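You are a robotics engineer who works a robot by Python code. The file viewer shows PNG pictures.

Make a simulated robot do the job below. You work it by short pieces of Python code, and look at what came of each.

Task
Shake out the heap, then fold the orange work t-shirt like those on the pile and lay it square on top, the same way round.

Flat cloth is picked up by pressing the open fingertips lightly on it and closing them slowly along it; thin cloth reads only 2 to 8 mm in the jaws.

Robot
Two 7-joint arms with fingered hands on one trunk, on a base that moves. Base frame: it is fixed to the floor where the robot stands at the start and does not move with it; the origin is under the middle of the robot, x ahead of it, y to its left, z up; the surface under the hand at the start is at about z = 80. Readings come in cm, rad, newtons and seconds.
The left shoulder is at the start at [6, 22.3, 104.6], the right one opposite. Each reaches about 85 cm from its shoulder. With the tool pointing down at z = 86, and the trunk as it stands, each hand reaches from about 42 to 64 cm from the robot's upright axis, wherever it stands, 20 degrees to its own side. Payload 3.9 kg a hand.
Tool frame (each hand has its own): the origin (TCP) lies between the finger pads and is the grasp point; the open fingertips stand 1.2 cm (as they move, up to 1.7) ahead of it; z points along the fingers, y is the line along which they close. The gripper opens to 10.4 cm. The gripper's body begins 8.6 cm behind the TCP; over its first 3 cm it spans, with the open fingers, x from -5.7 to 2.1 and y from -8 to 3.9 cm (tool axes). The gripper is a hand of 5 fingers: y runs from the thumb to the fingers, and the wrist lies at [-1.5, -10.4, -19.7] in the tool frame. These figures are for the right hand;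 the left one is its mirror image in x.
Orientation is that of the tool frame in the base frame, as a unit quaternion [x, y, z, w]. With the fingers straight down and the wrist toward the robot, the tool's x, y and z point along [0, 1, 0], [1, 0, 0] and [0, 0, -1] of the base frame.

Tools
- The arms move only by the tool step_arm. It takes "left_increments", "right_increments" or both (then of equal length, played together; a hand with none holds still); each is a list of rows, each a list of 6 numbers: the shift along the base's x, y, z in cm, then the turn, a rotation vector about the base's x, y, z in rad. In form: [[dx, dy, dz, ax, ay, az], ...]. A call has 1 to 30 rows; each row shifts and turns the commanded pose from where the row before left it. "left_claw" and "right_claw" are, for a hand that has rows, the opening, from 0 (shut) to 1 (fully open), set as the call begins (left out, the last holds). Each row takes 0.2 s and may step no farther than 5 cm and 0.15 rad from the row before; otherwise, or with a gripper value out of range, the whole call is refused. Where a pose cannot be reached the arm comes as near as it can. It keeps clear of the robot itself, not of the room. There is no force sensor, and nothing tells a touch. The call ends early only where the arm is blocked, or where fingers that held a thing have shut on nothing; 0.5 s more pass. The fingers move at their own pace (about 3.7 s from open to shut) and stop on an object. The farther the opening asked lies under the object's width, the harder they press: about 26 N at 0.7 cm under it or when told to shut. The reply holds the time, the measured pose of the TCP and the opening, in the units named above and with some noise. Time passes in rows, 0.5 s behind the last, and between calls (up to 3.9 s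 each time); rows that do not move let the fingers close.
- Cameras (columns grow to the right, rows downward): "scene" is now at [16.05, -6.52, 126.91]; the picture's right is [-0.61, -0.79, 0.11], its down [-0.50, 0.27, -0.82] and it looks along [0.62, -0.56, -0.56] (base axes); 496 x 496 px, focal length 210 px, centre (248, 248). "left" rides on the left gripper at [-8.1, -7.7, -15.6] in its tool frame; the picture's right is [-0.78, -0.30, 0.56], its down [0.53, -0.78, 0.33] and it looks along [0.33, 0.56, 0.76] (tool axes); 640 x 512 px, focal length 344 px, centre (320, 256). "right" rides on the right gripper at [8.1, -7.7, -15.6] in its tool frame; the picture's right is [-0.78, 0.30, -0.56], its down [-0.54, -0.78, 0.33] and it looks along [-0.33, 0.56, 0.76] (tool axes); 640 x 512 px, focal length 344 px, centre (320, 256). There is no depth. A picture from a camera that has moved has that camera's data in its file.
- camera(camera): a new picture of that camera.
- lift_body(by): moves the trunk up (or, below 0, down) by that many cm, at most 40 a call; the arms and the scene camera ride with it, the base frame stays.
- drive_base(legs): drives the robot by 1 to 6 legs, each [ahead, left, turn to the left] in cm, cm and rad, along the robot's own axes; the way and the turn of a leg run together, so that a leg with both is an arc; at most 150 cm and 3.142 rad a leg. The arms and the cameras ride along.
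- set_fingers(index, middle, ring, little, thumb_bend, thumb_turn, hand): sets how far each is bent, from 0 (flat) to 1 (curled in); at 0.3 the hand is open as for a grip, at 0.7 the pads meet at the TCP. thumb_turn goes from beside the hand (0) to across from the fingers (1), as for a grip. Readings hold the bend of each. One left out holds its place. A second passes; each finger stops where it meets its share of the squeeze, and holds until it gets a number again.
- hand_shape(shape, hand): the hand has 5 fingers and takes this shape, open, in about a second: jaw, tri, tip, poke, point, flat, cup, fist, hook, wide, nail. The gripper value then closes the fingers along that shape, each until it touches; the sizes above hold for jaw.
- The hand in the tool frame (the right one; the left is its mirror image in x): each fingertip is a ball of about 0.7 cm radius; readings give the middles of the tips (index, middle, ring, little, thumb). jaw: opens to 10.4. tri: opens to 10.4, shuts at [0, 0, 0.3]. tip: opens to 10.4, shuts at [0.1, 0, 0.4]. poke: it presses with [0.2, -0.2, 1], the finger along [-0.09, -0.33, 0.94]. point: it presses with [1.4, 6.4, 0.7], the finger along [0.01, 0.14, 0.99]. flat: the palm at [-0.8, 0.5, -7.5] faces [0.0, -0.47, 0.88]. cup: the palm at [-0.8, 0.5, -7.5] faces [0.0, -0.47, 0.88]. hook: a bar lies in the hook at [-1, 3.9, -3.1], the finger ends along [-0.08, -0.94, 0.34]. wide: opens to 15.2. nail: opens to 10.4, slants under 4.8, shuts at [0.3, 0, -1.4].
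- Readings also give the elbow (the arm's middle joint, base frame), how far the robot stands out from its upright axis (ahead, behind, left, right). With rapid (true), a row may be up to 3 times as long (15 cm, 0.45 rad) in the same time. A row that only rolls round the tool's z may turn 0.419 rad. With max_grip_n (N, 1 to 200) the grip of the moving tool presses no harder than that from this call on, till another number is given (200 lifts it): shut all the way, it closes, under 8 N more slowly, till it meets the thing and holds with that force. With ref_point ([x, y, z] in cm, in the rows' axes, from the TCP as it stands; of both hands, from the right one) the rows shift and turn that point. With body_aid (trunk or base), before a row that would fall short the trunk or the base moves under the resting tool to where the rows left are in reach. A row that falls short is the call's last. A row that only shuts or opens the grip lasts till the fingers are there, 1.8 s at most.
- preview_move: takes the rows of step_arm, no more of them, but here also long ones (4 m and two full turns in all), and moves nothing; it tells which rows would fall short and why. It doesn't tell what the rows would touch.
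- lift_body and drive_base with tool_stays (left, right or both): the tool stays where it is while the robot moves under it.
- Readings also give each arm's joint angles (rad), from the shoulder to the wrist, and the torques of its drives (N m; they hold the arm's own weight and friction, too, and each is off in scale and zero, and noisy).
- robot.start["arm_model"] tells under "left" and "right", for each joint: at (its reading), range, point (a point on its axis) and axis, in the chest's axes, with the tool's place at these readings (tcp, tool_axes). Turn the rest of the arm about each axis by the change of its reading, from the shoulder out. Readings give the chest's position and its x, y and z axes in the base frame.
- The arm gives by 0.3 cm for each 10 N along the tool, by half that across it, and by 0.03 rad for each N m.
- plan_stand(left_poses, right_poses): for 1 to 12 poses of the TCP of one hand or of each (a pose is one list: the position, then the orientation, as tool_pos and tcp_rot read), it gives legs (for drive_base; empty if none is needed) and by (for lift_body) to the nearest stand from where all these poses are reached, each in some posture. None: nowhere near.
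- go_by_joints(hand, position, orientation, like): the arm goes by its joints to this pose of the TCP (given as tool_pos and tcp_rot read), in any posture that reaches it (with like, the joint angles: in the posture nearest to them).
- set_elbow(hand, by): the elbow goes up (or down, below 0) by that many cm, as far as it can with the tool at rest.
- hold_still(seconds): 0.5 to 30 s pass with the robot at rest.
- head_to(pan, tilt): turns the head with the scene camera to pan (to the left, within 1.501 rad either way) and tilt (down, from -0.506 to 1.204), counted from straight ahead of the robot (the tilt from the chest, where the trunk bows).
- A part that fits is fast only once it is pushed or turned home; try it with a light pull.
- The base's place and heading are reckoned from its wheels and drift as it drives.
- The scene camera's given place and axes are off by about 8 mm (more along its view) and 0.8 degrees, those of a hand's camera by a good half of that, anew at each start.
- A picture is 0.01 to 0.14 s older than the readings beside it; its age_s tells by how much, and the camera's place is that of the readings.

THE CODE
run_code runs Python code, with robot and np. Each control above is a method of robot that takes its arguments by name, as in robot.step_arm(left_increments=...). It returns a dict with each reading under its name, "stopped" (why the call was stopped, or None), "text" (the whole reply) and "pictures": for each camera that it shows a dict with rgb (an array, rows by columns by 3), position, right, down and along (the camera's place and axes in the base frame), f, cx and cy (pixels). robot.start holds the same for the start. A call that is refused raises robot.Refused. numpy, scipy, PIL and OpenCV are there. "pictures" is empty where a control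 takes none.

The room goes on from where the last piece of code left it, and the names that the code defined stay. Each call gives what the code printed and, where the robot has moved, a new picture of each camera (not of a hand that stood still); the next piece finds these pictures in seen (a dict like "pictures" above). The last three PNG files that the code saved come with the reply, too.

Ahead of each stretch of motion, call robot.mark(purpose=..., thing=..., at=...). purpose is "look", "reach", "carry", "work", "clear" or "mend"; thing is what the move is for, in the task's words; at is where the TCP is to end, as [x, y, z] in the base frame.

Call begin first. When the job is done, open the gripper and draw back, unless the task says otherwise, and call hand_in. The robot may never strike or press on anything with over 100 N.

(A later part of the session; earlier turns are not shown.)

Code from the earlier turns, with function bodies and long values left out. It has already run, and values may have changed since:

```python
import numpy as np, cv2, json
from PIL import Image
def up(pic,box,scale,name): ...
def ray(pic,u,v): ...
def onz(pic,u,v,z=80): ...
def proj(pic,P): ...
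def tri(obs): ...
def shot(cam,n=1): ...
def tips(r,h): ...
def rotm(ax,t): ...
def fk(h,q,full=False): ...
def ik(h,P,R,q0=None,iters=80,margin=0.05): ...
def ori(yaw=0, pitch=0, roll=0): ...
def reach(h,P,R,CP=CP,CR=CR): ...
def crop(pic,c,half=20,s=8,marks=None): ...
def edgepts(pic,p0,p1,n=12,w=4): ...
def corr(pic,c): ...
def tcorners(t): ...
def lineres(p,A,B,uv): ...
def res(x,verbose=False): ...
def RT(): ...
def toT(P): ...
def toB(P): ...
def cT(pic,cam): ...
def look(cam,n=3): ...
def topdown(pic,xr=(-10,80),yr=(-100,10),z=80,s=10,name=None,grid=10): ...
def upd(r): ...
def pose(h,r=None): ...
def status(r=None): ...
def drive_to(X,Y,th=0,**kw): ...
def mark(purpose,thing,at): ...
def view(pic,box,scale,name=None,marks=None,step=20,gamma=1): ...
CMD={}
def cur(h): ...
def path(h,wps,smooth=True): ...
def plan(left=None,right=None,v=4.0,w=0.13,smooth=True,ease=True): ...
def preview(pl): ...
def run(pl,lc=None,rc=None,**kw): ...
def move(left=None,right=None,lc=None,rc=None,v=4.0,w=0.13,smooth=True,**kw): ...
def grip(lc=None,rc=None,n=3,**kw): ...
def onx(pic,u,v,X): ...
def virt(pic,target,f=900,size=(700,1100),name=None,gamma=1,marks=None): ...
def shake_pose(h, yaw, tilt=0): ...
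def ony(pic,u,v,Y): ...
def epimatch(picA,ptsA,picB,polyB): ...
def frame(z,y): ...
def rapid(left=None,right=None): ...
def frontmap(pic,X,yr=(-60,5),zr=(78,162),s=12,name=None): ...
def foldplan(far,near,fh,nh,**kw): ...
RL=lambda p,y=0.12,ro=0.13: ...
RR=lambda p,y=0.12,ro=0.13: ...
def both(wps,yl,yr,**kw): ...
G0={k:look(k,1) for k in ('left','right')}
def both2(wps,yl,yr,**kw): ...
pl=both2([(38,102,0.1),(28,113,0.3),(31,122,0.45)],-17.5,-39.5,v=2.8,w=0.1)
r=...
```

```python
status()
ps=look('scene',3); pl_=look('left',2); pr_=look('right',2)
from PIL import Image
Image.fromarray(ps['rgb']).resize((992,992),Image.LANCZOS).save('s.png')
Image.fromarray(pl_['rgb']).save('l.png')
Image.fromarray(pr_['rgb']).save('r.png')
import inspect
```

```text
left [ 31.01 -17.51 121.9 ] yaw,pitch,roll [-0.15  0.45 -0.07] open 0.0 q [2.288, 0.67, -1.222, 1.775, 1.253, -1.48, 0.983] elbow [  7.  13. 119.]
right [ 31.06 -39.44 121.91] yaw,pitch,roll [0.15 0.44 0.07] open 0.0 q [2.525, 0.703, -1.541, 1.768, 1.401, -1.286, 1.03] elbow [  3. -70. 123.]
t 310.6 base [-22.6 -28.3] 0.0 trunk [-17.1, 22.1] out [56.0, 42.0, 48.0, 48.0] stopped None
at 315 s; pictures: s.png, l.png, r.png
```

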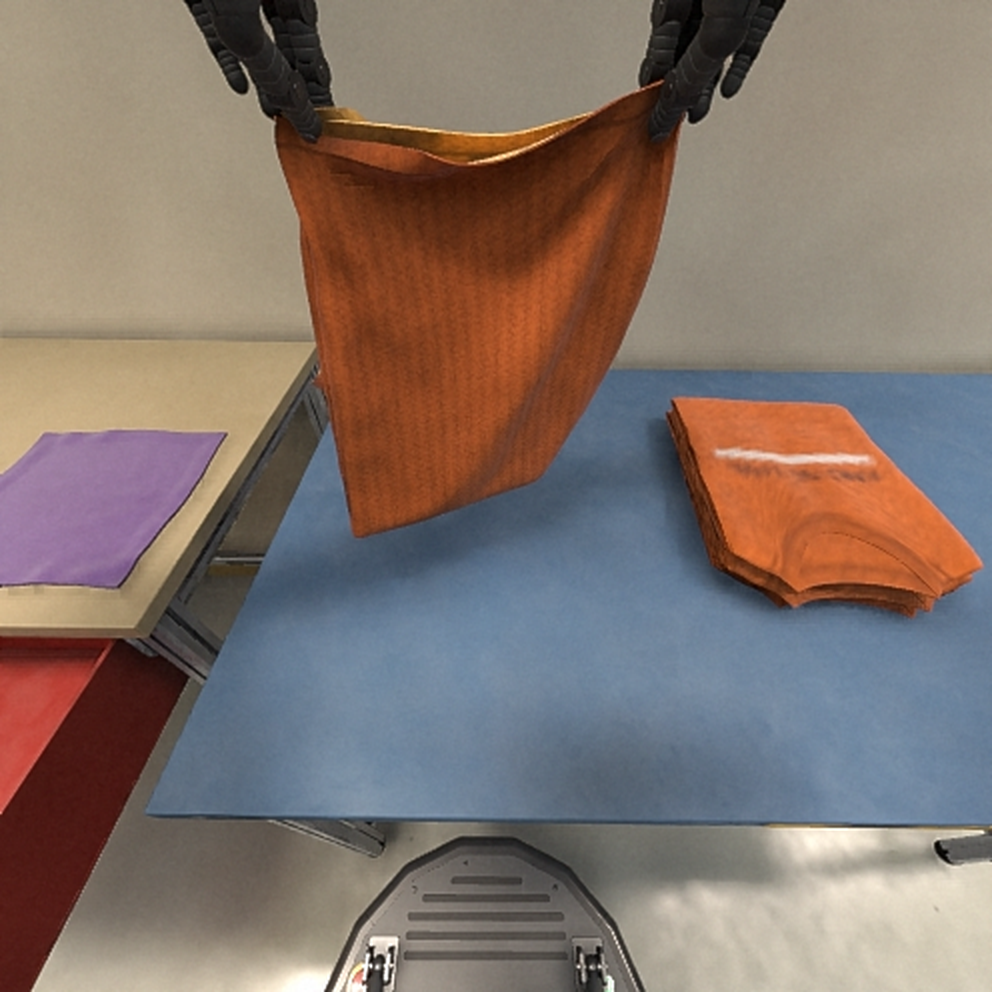

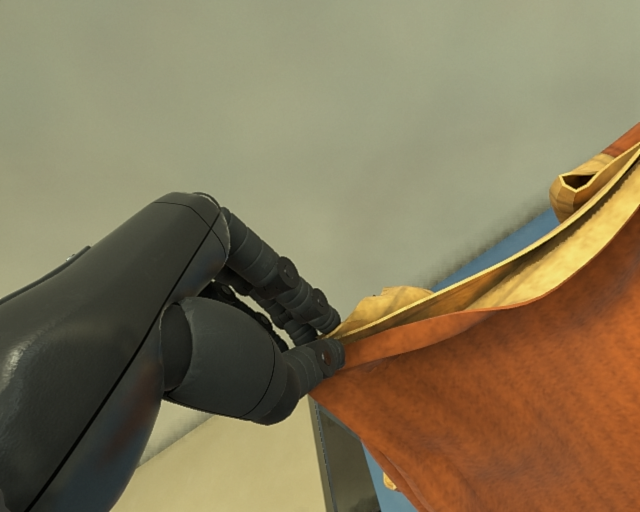

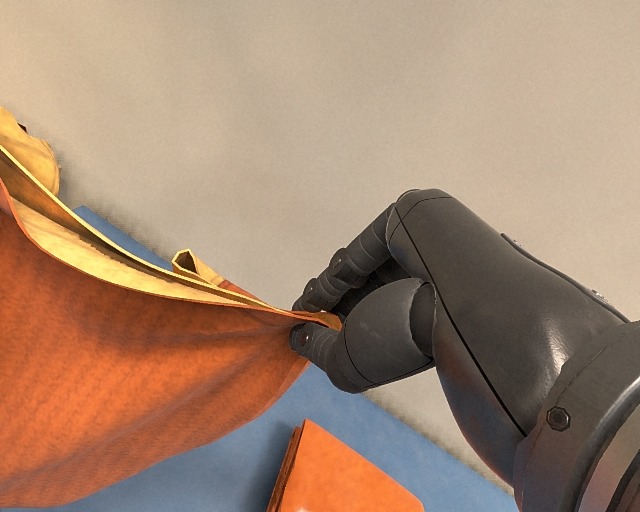

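```python
print(pl_['position'],pr_['position'],ps['position'])
print(tri([(pl_,565,183),(pr_,185,260)]))
print(tri([(pl_,400,290),(pr_,20,120)]))
print(tri([(pl_,388,483),(ps,160,190)]))
for z in (80,85,88): print(z,onz(ps,178,268,z),onz(ps,272,240,z))
a=view(pl_,(300,100,640,512),2.5,'l.png',gamma=.8)
a=view(pr_,(0,90,360,512),2.5,'r.png',gamma=.8)
a=view(ps,(120,20,370,290),4,'s.png',gamma=.8)
```

```text
[ 17.15543775 -22.64494885 132.54955451] [ 15.81450191 -34.8797124  132.98753715] [ -4.98435701 -29.3602051  124.04253641]
(array([ 31.61, -31.85, 119.68]), array([0.19, 0.19]))
(array([ 30.55, -22.19, 121.44]), array([0.22, 0.22]))
(array([ 33.81, -10.92, 100.73]), array([0.25, 0.25]))
80 [ 29.69845079 -11.07480923  80.        ] [ 40.67334075 -36.812333    80.        ]
85 [ 25.76102908 -13.1506883   85.        ] [ 35.48997695 -35.96631815  85.        ]
88 [ 23.39857606 -14.39621574  88.        ] [ 32.37995867 -35.45870925  88.        ]
at 315 s; pictures: l.png, r.png, s.png
```

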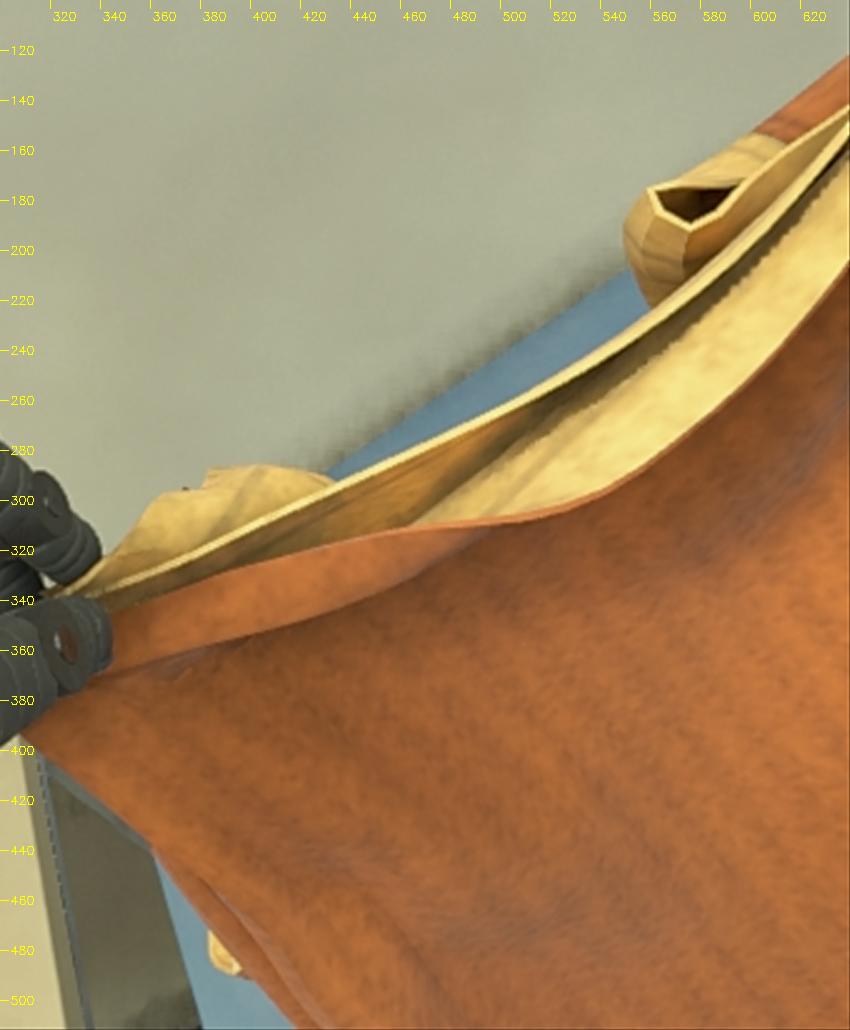

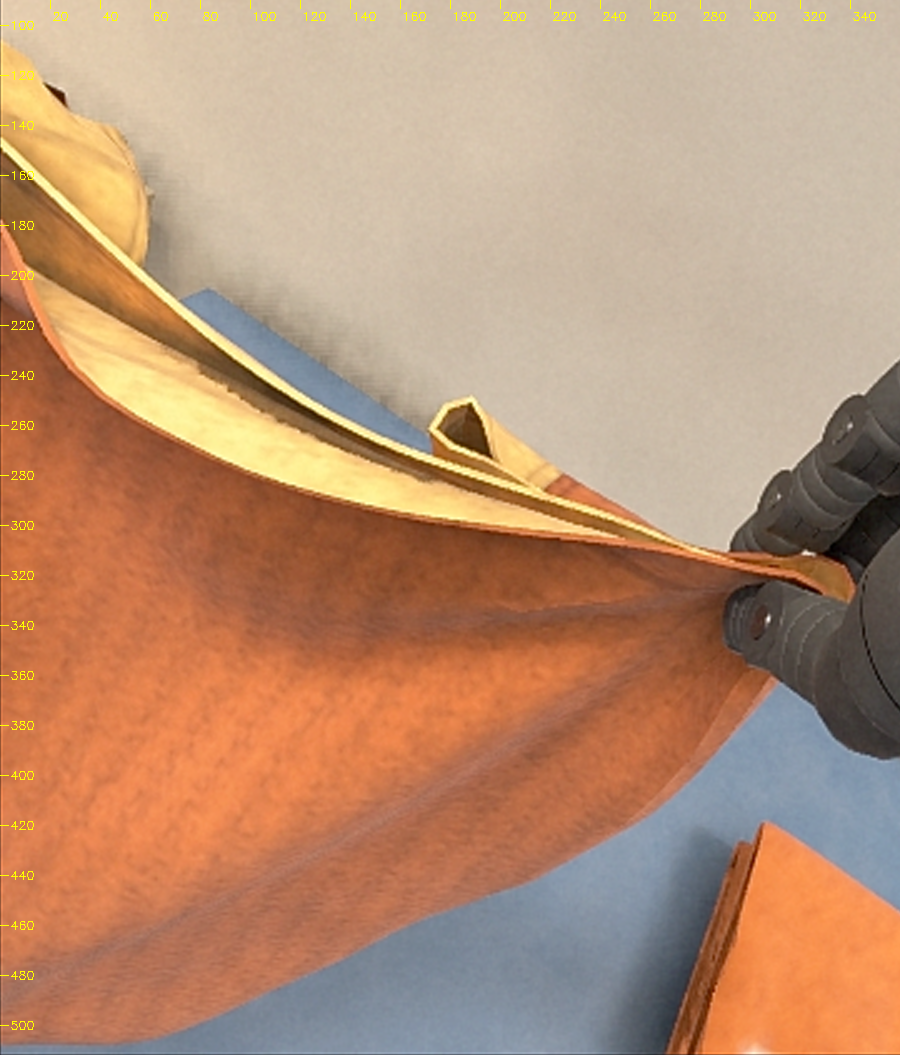

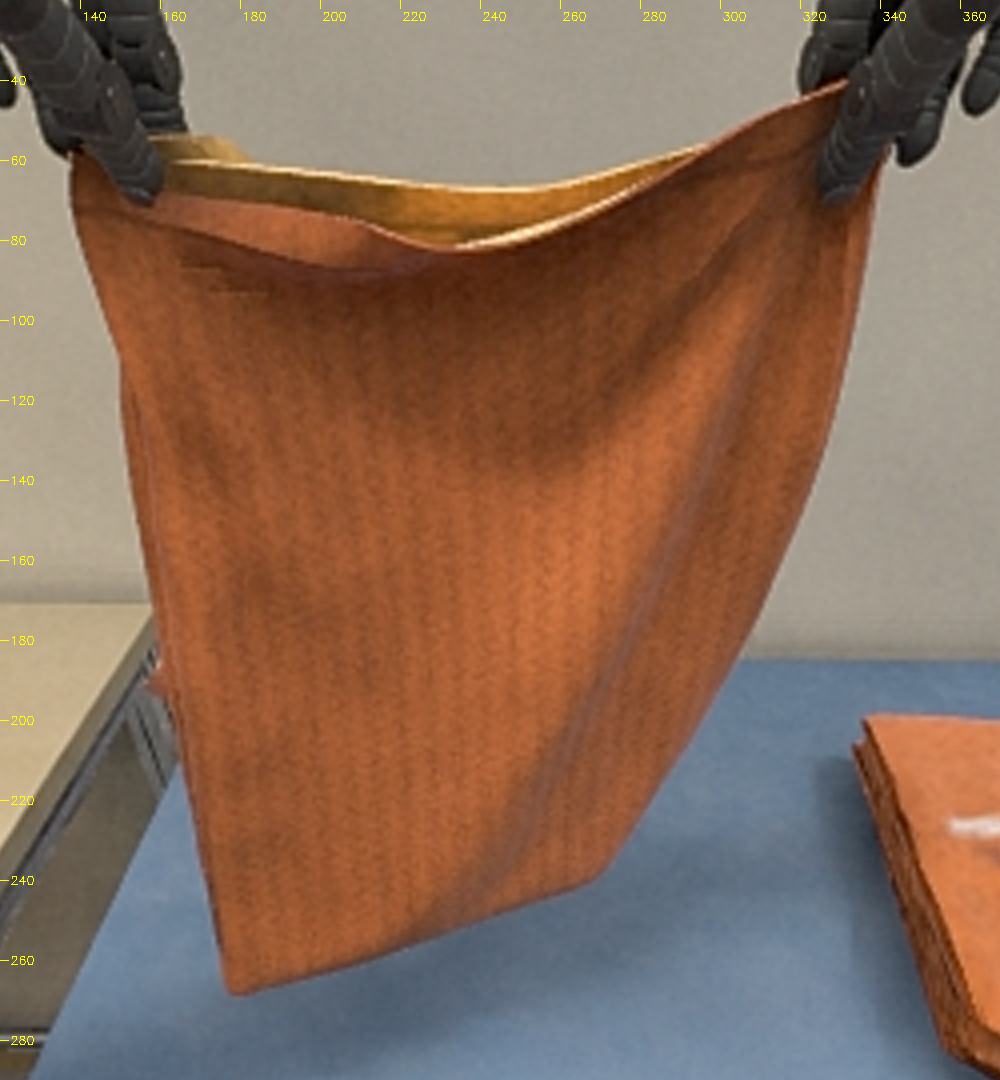

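```python
ims=[topdown(p,(0,78),(-55,8),80.3,8,grid=10) for p in (ps,pl_,pr_)]
Image.fromarray(np.hstack(ims)).save('td.png')
a=view(ps,(100,150,330,330),5,'s.png',gamma=1)
a=view(pl_,(330,400,480,512),7,'l.png',gamma=.8)
```

```text
at 315 s; pictures: td.png, s.png, l.png
```

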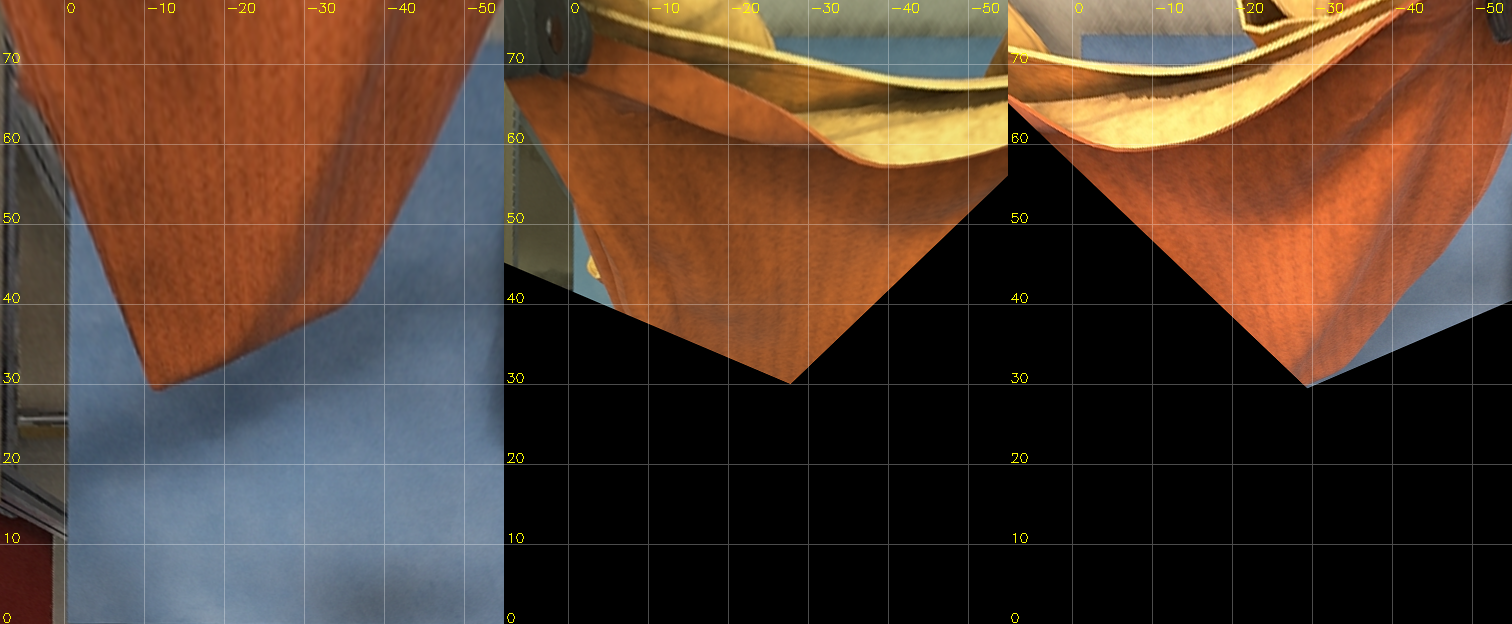

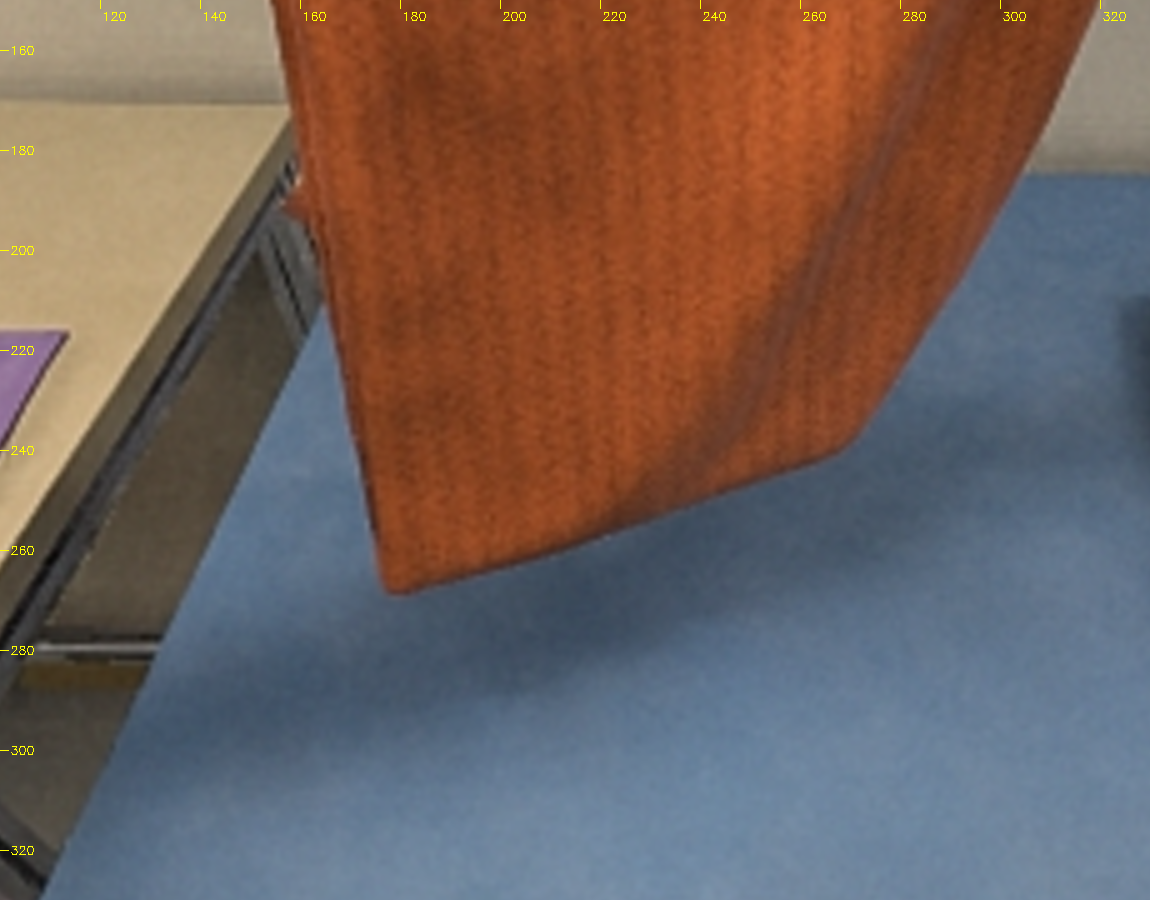

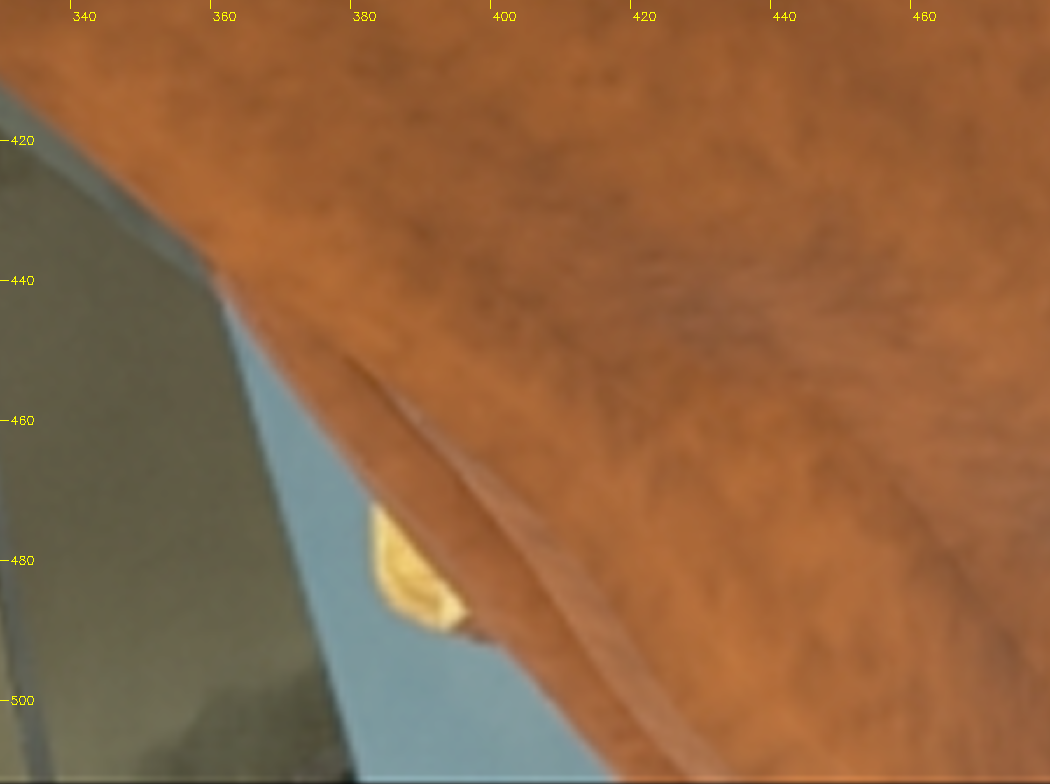

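```python
def pv(pl,tag=''):
    r=preview(pl);print(tag,'OK' if 'every row' in r['text'] else r['text'][:700])
    return r
def two(wps,yl=-17.5,yr=-39.4,dx=0.0,sh=0.0,**kw):
    return plan(left=[([x+sh,yl,z],RL(p,0.15,0.07)) for x,z,p in wps],right=[([x+sh+dx,yr,z],RR(p,0.15,0.07)) for x,z,p in wps],**kw)
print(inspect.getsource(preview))
pv(two([(42,117.5,.5),(30,110,.6),(15,98,.7)],v=3),'first')
pv(two([(42,117.5,.5),(30,110,.6),(19,101,.7)],v=3),'first b')
for sh in (24,28,32):
    pv(two([(19,101,.7),(5,88,.9),(-2.7,81.2,1.0)],dx=1.4,sh=sh,v=4.5),'second %d'%sh)
    for yaw,p in ((0.9,0.0),(0.9,0.2),(0.5,0.1)):
        pv(plan(right=[([10+sh,-36,95],ori(.5,.3)),([18.5+sh,-11,81.2],ori(yaw,p))],v=4.5),'  fetch %d %.1f %.1f'%(sh,yaw,p))
```

```text
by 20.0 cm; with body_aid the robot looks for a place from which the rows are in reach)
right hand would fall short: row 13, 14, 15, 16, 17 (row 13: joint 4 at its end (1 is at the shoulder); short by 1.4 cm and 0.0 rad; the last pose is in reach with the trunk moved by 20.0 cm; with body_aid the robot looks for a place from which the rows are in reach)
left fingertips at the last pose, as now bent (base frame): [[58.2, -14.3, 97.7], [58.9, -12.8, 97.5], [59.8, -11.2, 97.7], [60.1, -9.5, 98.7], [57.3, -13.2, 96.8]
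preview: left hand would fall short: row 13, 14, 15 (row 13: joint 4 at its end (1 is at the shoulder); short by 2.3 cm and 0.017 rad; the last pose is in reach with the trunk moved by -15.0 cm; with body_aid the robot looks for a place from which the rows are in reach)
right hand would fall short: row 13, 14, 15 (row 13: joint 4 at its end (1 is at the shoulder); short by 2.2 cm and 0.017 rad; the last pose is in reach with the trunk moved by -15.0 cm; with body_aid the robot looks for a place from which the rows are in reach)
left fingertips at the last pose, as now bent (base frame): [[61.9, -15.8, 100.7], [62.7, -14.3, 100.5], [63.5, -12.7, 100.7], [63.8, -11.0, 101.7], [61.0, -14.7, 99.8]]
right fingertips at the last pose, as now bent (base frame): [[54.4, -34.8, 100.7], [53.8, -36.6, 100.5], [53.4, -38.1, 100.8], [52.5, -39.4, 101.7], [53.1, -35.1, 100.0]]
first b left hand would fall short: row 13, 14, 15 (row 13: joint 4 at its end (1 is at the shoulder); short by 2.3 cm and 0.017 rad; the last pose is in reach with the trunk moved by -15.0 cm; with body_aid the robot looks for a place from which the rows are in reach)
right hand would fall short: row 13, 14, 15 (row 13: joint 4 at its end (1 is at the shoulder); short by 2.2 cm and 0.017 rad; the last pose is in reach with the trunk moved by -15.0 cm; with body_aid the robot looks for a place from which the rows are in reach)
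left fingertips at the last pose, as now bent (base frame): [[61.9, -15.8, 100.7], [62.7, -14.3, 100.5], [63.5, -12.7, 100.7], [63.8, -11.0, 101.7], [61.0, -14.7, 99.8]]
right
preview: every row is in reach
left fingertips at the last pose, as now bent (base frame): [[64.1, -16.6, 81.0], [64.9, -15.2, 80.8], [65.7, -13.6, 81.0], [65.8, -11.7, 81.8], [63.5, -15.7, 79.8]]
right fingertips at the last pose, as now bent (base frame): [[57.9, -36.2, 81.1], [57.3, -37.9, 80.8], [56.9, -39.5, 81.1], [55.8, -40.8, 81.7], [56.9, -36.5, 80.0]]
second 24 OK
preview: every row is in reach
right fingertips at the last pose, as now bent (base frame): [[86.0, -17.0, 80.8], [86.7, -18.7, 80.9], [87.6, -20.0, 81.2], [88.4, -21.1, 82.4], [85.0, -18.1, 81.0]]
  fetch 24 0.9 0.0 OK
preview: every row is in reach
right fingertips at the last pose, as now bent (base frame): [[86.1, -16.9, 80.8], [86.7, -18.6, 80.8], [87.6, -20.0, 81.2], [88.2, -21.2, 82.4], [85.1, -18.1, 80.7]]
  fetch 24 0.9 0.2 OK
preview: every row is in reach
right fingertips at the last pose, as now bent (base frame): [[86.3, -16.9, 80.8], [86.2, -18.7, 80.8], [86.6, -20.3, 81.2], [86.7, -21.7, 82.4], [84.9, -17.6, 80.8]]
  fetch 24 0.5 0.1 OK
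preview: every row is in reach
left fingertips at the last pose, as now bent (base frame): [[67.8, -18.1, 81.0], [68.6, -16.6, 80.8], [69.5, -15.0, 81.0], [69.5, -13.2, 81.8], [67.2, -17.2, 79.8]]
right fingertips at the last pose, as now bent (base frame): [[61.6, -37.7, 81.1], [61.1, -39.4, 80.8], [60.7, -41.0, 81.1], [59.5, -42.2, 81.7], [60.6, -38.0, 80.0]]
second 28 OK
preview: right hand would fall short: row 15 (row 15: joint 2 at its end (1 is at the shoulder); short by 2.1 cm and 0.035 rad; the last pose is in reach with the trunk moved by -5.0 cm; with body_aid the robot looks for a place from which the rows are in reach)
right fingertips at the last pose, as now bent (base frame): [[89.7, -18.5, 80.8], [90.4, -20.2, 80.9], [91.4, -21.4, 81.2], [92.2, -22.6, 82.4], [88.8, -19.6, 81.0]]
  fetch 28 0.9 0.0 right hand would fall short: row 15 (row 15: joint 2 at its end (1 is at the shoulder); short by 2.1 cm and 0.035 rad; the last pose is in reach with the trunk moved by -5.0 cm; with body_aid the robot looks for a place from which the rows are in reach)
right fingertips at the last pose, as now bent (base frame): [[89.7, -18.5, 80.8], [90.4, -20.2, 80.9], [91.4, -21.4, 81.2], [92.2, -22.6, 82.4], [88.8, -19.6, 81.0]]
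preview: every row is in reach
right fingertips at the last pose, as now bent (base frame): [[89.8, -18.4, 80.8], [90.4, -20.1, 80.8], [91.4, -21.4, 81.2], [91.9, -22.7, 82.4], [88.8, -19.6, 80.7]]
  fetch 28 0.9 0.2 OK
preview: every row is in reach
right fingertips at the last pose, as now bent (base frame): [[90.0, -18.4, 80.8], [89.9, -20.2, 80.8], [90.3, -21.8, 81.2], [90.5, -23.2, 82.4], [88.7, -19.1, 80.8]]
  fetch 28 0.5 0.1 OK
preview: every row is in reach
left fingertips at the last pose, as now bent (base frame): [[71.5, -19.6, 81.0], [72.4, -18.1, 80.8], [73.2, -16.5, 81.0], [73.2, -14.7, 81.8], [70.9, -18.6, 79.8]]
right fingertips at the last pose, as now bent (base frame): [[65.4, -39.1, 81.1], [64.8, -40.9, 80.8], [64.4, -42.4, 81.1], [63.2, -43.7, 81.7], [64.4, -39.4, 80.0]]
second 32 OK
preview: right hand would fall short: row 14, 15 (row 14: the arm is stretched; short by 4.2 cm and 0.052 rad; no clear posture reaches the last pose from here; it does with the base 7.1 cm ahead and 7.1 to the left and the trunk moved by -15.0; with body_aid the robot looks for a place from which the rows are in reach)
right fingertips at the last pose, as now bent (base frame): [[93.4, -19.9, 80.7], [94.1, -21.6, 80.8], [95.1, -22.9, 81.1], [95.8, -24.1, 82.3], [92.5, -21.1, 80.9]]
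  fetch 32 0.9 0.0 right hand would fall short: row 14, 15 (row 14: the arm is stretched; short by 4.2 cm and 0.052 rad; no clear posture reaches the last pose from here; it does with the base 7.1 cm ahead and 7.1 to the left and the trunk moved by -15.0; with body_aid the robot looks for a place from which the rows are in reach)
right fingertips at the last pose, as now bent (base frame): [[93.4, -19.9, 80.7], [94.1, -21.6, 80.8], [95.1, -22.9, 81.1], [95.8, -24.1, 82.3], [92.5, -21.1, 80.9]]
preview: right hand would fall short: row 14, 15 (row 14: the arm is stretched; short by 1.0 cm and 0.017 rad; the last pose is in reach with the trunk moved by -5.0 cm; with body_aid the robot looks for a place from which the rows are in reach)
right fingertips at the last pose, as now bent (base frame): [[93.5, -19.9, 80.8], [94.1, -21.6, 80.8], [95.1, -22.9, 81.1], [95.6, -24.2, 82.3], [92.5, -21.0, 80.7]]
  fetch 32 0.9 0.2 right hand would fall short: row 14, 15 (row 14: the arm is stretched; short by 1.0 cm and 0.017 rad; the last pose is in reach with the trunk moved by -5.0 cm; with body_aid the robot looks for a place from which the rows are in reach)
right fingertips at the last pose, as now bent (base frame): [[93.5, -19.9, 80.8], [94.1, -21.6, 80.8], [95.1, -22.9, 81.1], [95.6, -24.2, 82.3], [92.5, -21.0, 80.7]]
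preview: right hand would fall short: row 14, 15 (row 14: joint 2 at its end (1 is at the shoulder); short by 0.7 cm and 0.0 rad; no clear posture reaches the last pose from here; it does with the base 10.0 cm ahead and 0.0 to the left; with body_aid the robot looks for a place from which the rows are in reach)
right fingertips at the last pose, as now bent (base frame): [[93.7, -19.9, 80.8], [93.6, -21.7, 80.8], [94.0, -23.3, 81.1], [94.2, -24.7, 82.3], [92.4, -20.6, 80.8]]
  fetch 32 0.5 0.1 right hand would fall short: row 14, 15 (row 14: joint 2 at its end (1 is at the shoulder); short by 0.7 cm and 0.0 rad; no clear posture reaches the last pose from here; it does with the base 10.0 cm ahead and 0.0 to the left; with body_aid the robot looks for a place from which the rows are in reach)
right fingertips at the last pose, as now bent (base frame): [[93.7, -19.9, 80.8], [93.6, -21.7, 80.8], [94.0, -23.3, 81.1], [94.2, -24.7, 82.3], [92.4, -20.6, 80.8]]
at 315 s; pictures: scene
```

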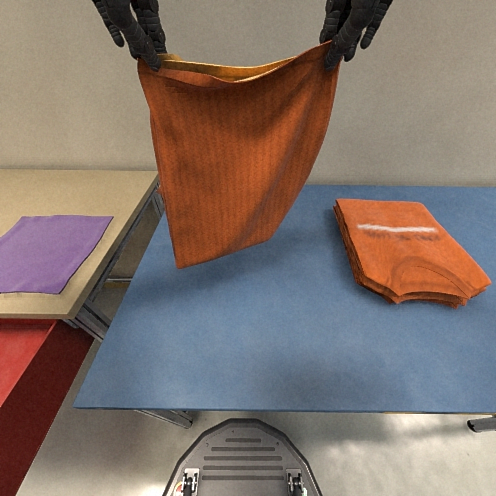

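```python
import io,contextlib
def pv(pl,tag=''):
    with contextlib.redirect_stdout(io.StringIO()): r=preview(pl)
    ok='every row' in r['text'];print(tag,'OK' if ok else r['text'][:500].split('fingertips')[0])
    return ok
pl=two([(42,117.5,.5),(37,113.5,.55),(27.5,108.5,.6)],dx=1.0,v=3)
if pv(pl):
    mark('mend','orange t-shirt: lay it down chest up, since the right shoulder slipped out',[-2,-28.5,81.2])
    run(pl)
    drive_to(-46.6,-28.3,0,tool_stays='both');CMD.clear()
    status()
    pv(two([(15,99,.7),(5,89,.85),(-2.7,81.3,1.0)],dx=1.4,v=3),'second')
    ps=look('scene',3);a=view(ps,(120,90,400,350),4,'s.png')
```

```text
OK
left [ 27.81 -17.71 108.29] yaw,pitch,roll [-0.15  0.6  -0.07] open 0.0 q [1.929, 0.553, -1.408, 1.405, 0.833, -0.892, 0.932] elbow [-12.   9. 110.]
right [ 28.86 -39.47 108.32] yaw,pitch,roll [0.15 0.6  0.07] open 0.0 q [2.119, 0.527, -1.724, 1.347, 0.944, -0.737, 1.061] elbow [-13. -66. 115.]
t 323.5 base [-45.6 -28.5] 0.003 trunk [-17.1, 22.1] out [77.0, 42.0, 45.0, 44.0] stopped None
second OK
at 324 s; pictures: scene, right, left, s.png
```

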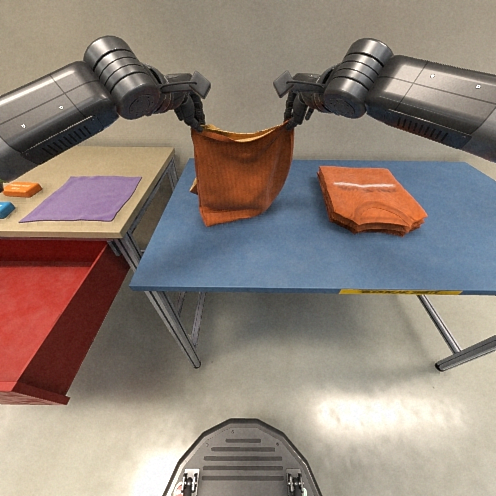

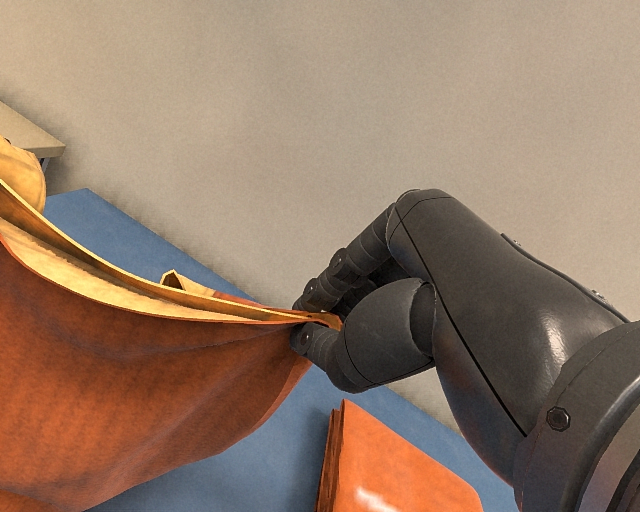

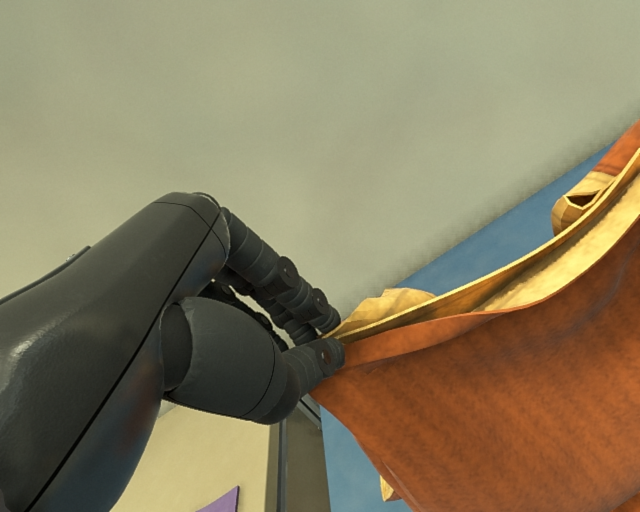

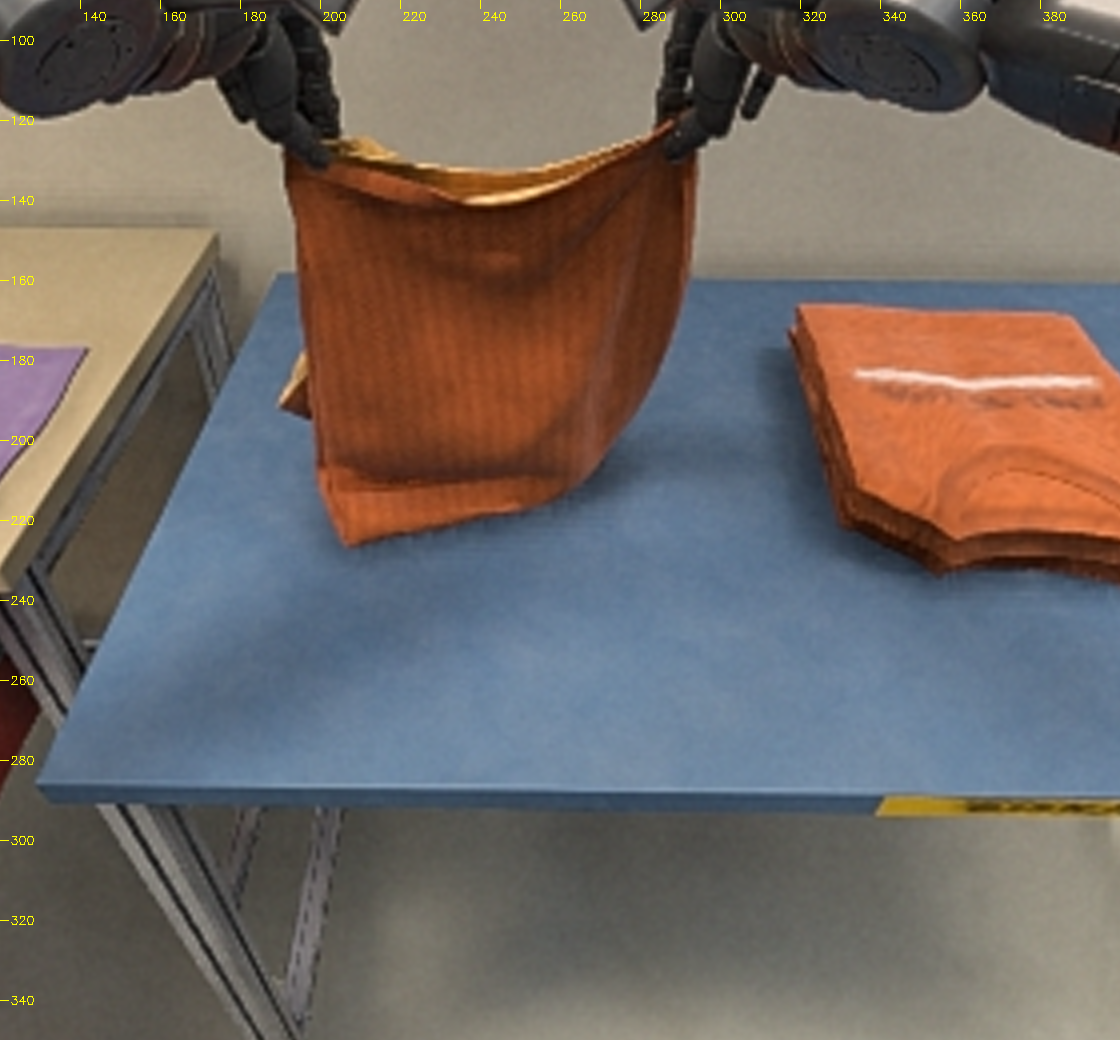

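```python
for uv in [(206,226),(250,217),(266,209),(199,210),(130,286),(340,288)]:
    print(uv,onz(ps,*uv,80.3).round(1))
pl_=look('left',1)
print(tri([(pl_,384,499),(ps,190,191)]))
topdown(ps,(-5,78),(-95,8),80.1,10,'td.png');
for x in (36,38,40,42):
    pv(two([(x-4,115,.6),(x,117.5,.65)],dx=1.0,v=3),str(x))
```

```text
(206, 226) [ 22.9 -16.3  80.3]
(250, 217) [ 27.7 -30.4  80.3]
(266, 209) [ 32.3 -36.   80.3]
(199, 210) [ 31.4 -12.7  80.3]
(130, 286) [ 0.1 -0.9 80.3]
(340, 288) [ -0.  -52.3  80.3]
(array([ 33.09, -10.39,  86.71]), array([0.04, 0.04]))
36 OK
38 right hand would fall short: row 6 (row 6: the arm is stretched; short by 0.6 cm and 0.0 rad; no clear posture reaches the last pose from here; it does with the base 10.0 cm ahead and 0.0 to the left; it does with the tool turned by [-0.087, -0.506, -0.035] rad about the base axes; with body_aid the robot looks for a place from which the rows are in reach)
left 
40 left hand would fall short: row 6, 7 (row 6: the arm is stretched; short by 0.5 cm and 0.0 rad; no clear posture reaches the last pose from here; it does with the base 10.0 cm ahead and 0.0 to the left; with body_aid the robot looks for a place from which the rows are in reach)
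right hand would fall short: row 6, 7 (row 6: the arm is stretched; short by 1.7 cm and 0.017 rad; no clear posture reaches the last pose from here; it does with the base 10.0 cm ahead and 0.0 to the left; with body_aid t
42 left hand would fall short: row 6, 7 (row 6: the arm is stretched; short by 2.6 cm and 0.017 rad; no clear posture reaches the last pose from here; it does with the base 10.0 cm ahead and 0.0 to the left; with body_aid the robot looks for a place from which the rows are in reach)
right hand would fall short: row 5, 6, 7 (row 5: the arm is stretched; short by 0.9 cm and 0.0 rad; no clear posture reaches the last pose from here; it does with the base 10.0 cm ahead and 0.0 to the left; with body_ai
at 325 s; pictures: scene, td.png
```

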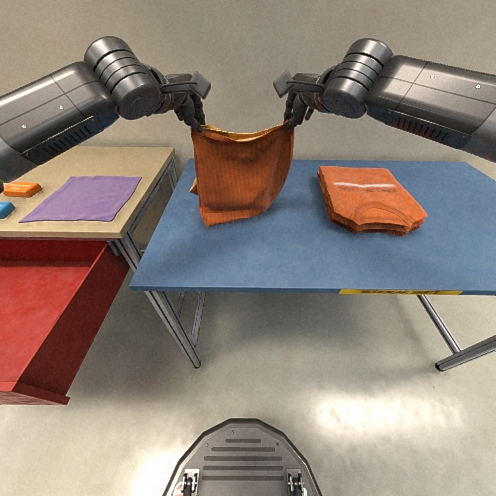

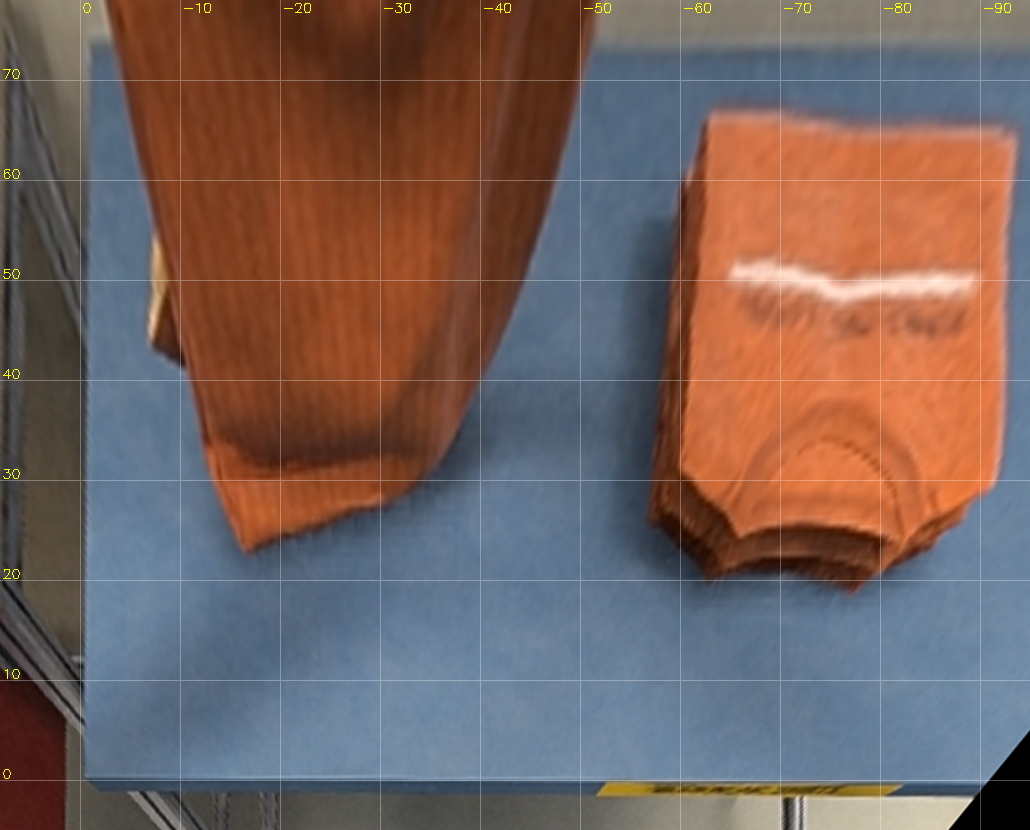

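```python
p1=two([(32,116.5,.8),(40,117.5,1.0)],dx=0.5,v=2.5)
ok=pv(p1,'out')
if ok:
    mark('mend','orange t-shirt: trail its fold end away and lay it down chest up',[-2,-28.5,81.2])
    run(p1)
    p2=two([(38,114.7,1.0),(30,113,1.0),(22,111.5,1.0),(13,105.5,1.0)],dx=1.0,v=2.5)
    if pv(p2,'back'):
        run(p2)
    status()
    ps=look('scene',3);a=view(ps,(120,90,400,350),4,'s.png')
    pv(two([(5.5,97,1.0),(0.5,88,1.0),(-2.7,81.3,1.0)],dx=1.4,v=3),'second')
```

```text
out OK
back OK
left [ 12.98 -17.48 105.56] yaw,pitch,roll [-0.15  1.   -0.08] open 0.0 q [1.496, 0.836, -1.178, 2.215, 0.026, -1.131, 1.356] elbow [-17.  17. 100.]
right [ 13.92 -39.41 105.58] yaw,pitch,roll [0.16 1.   0.06] open 0.0 q [1.71, 0.852, -1.429, 2.18, 0.012, -1.117, 1.522] elbow [-17. -74. 104.]
t 331.7 base [-45.6 -28.5] 0.003 trunk [-17.1, 22.1] out [61.0, 42.0, 53.0, 52.0] stopped None
second OK
at 332 s; pictures: scene, right, left, s.png
```

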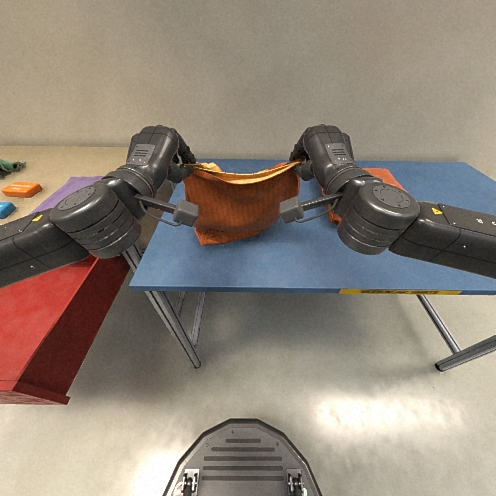

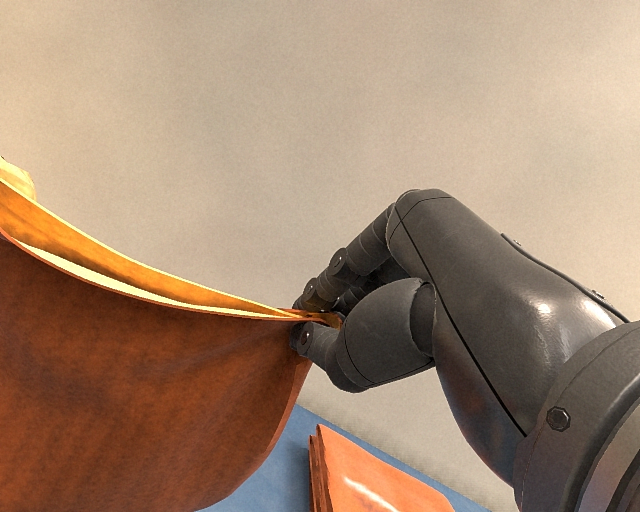

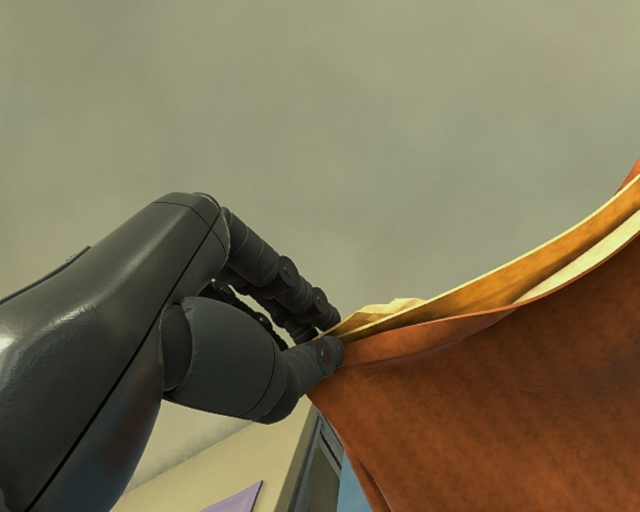

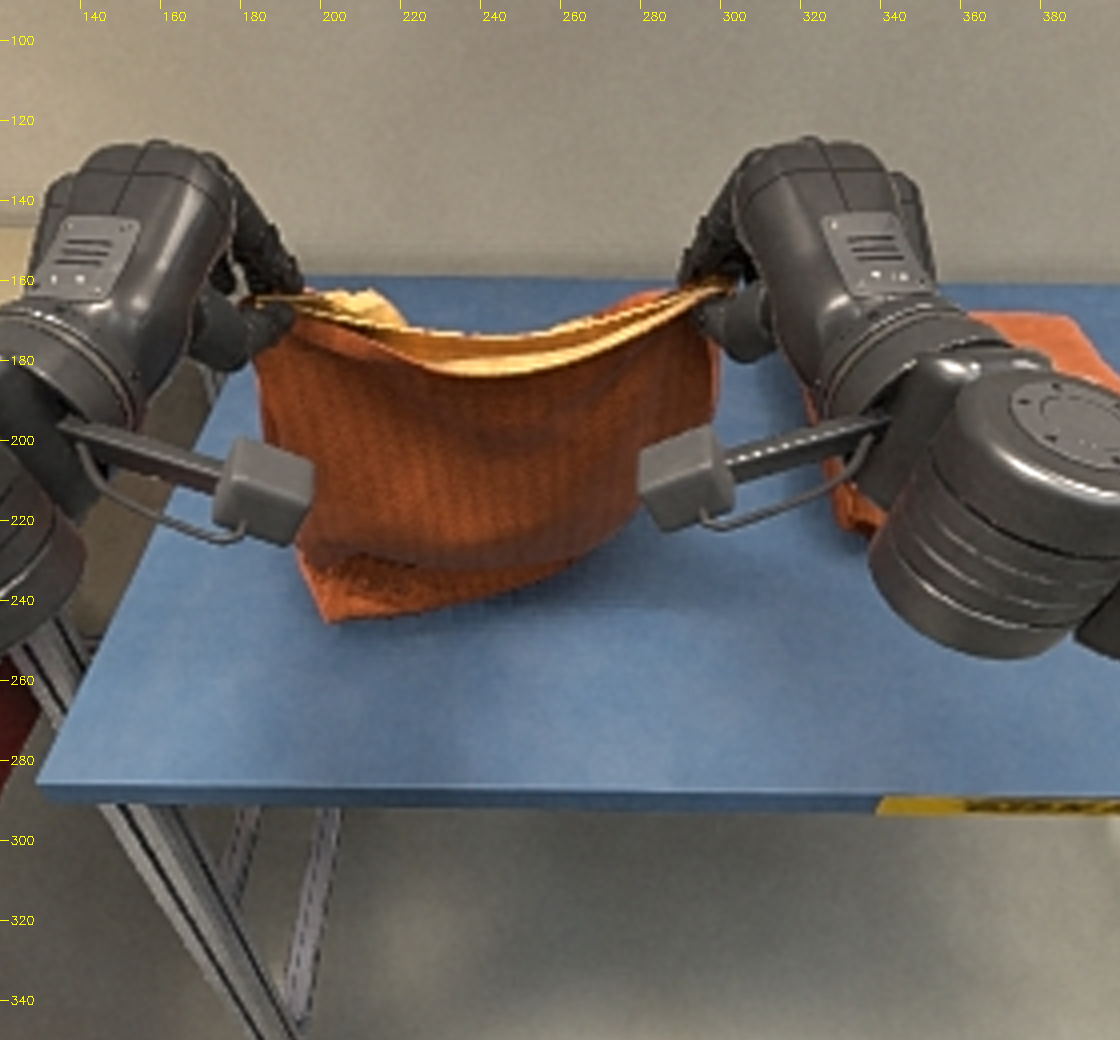

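```python
for uv in [(202,245),(225,243),(250,235),(270,225),(195,228),(230,231)]:
    print(uv,onz(ps,*uv,80.3).round(1))
pl_=look('left',2);pr_=look('right',2)
ims=[topdown(p,(0,78),(-55,8),80.3,8,grid=10) for p in (ps,pl_,pr_)]
Image.fromarray(np.hstack(ims)).save('td.png')
a=view(ps,(170,150,310,260),8,'s.png',gamma=.8)
```

```text
(202, 245) [ 14.4 -16.3  80.3]
(225, 243) [ 15.3 -22.9  80.3]
(250, 235) [ 18.8 -30.3  80.3]
(270, 225) [ 23.7 -36.8  80.3]
(195, 228) [ 21.9 -12.9  80.3]
(230, 231) [ 20.6 -24.1  80.3]
at 332 s; pictures: td.png, s.png
```

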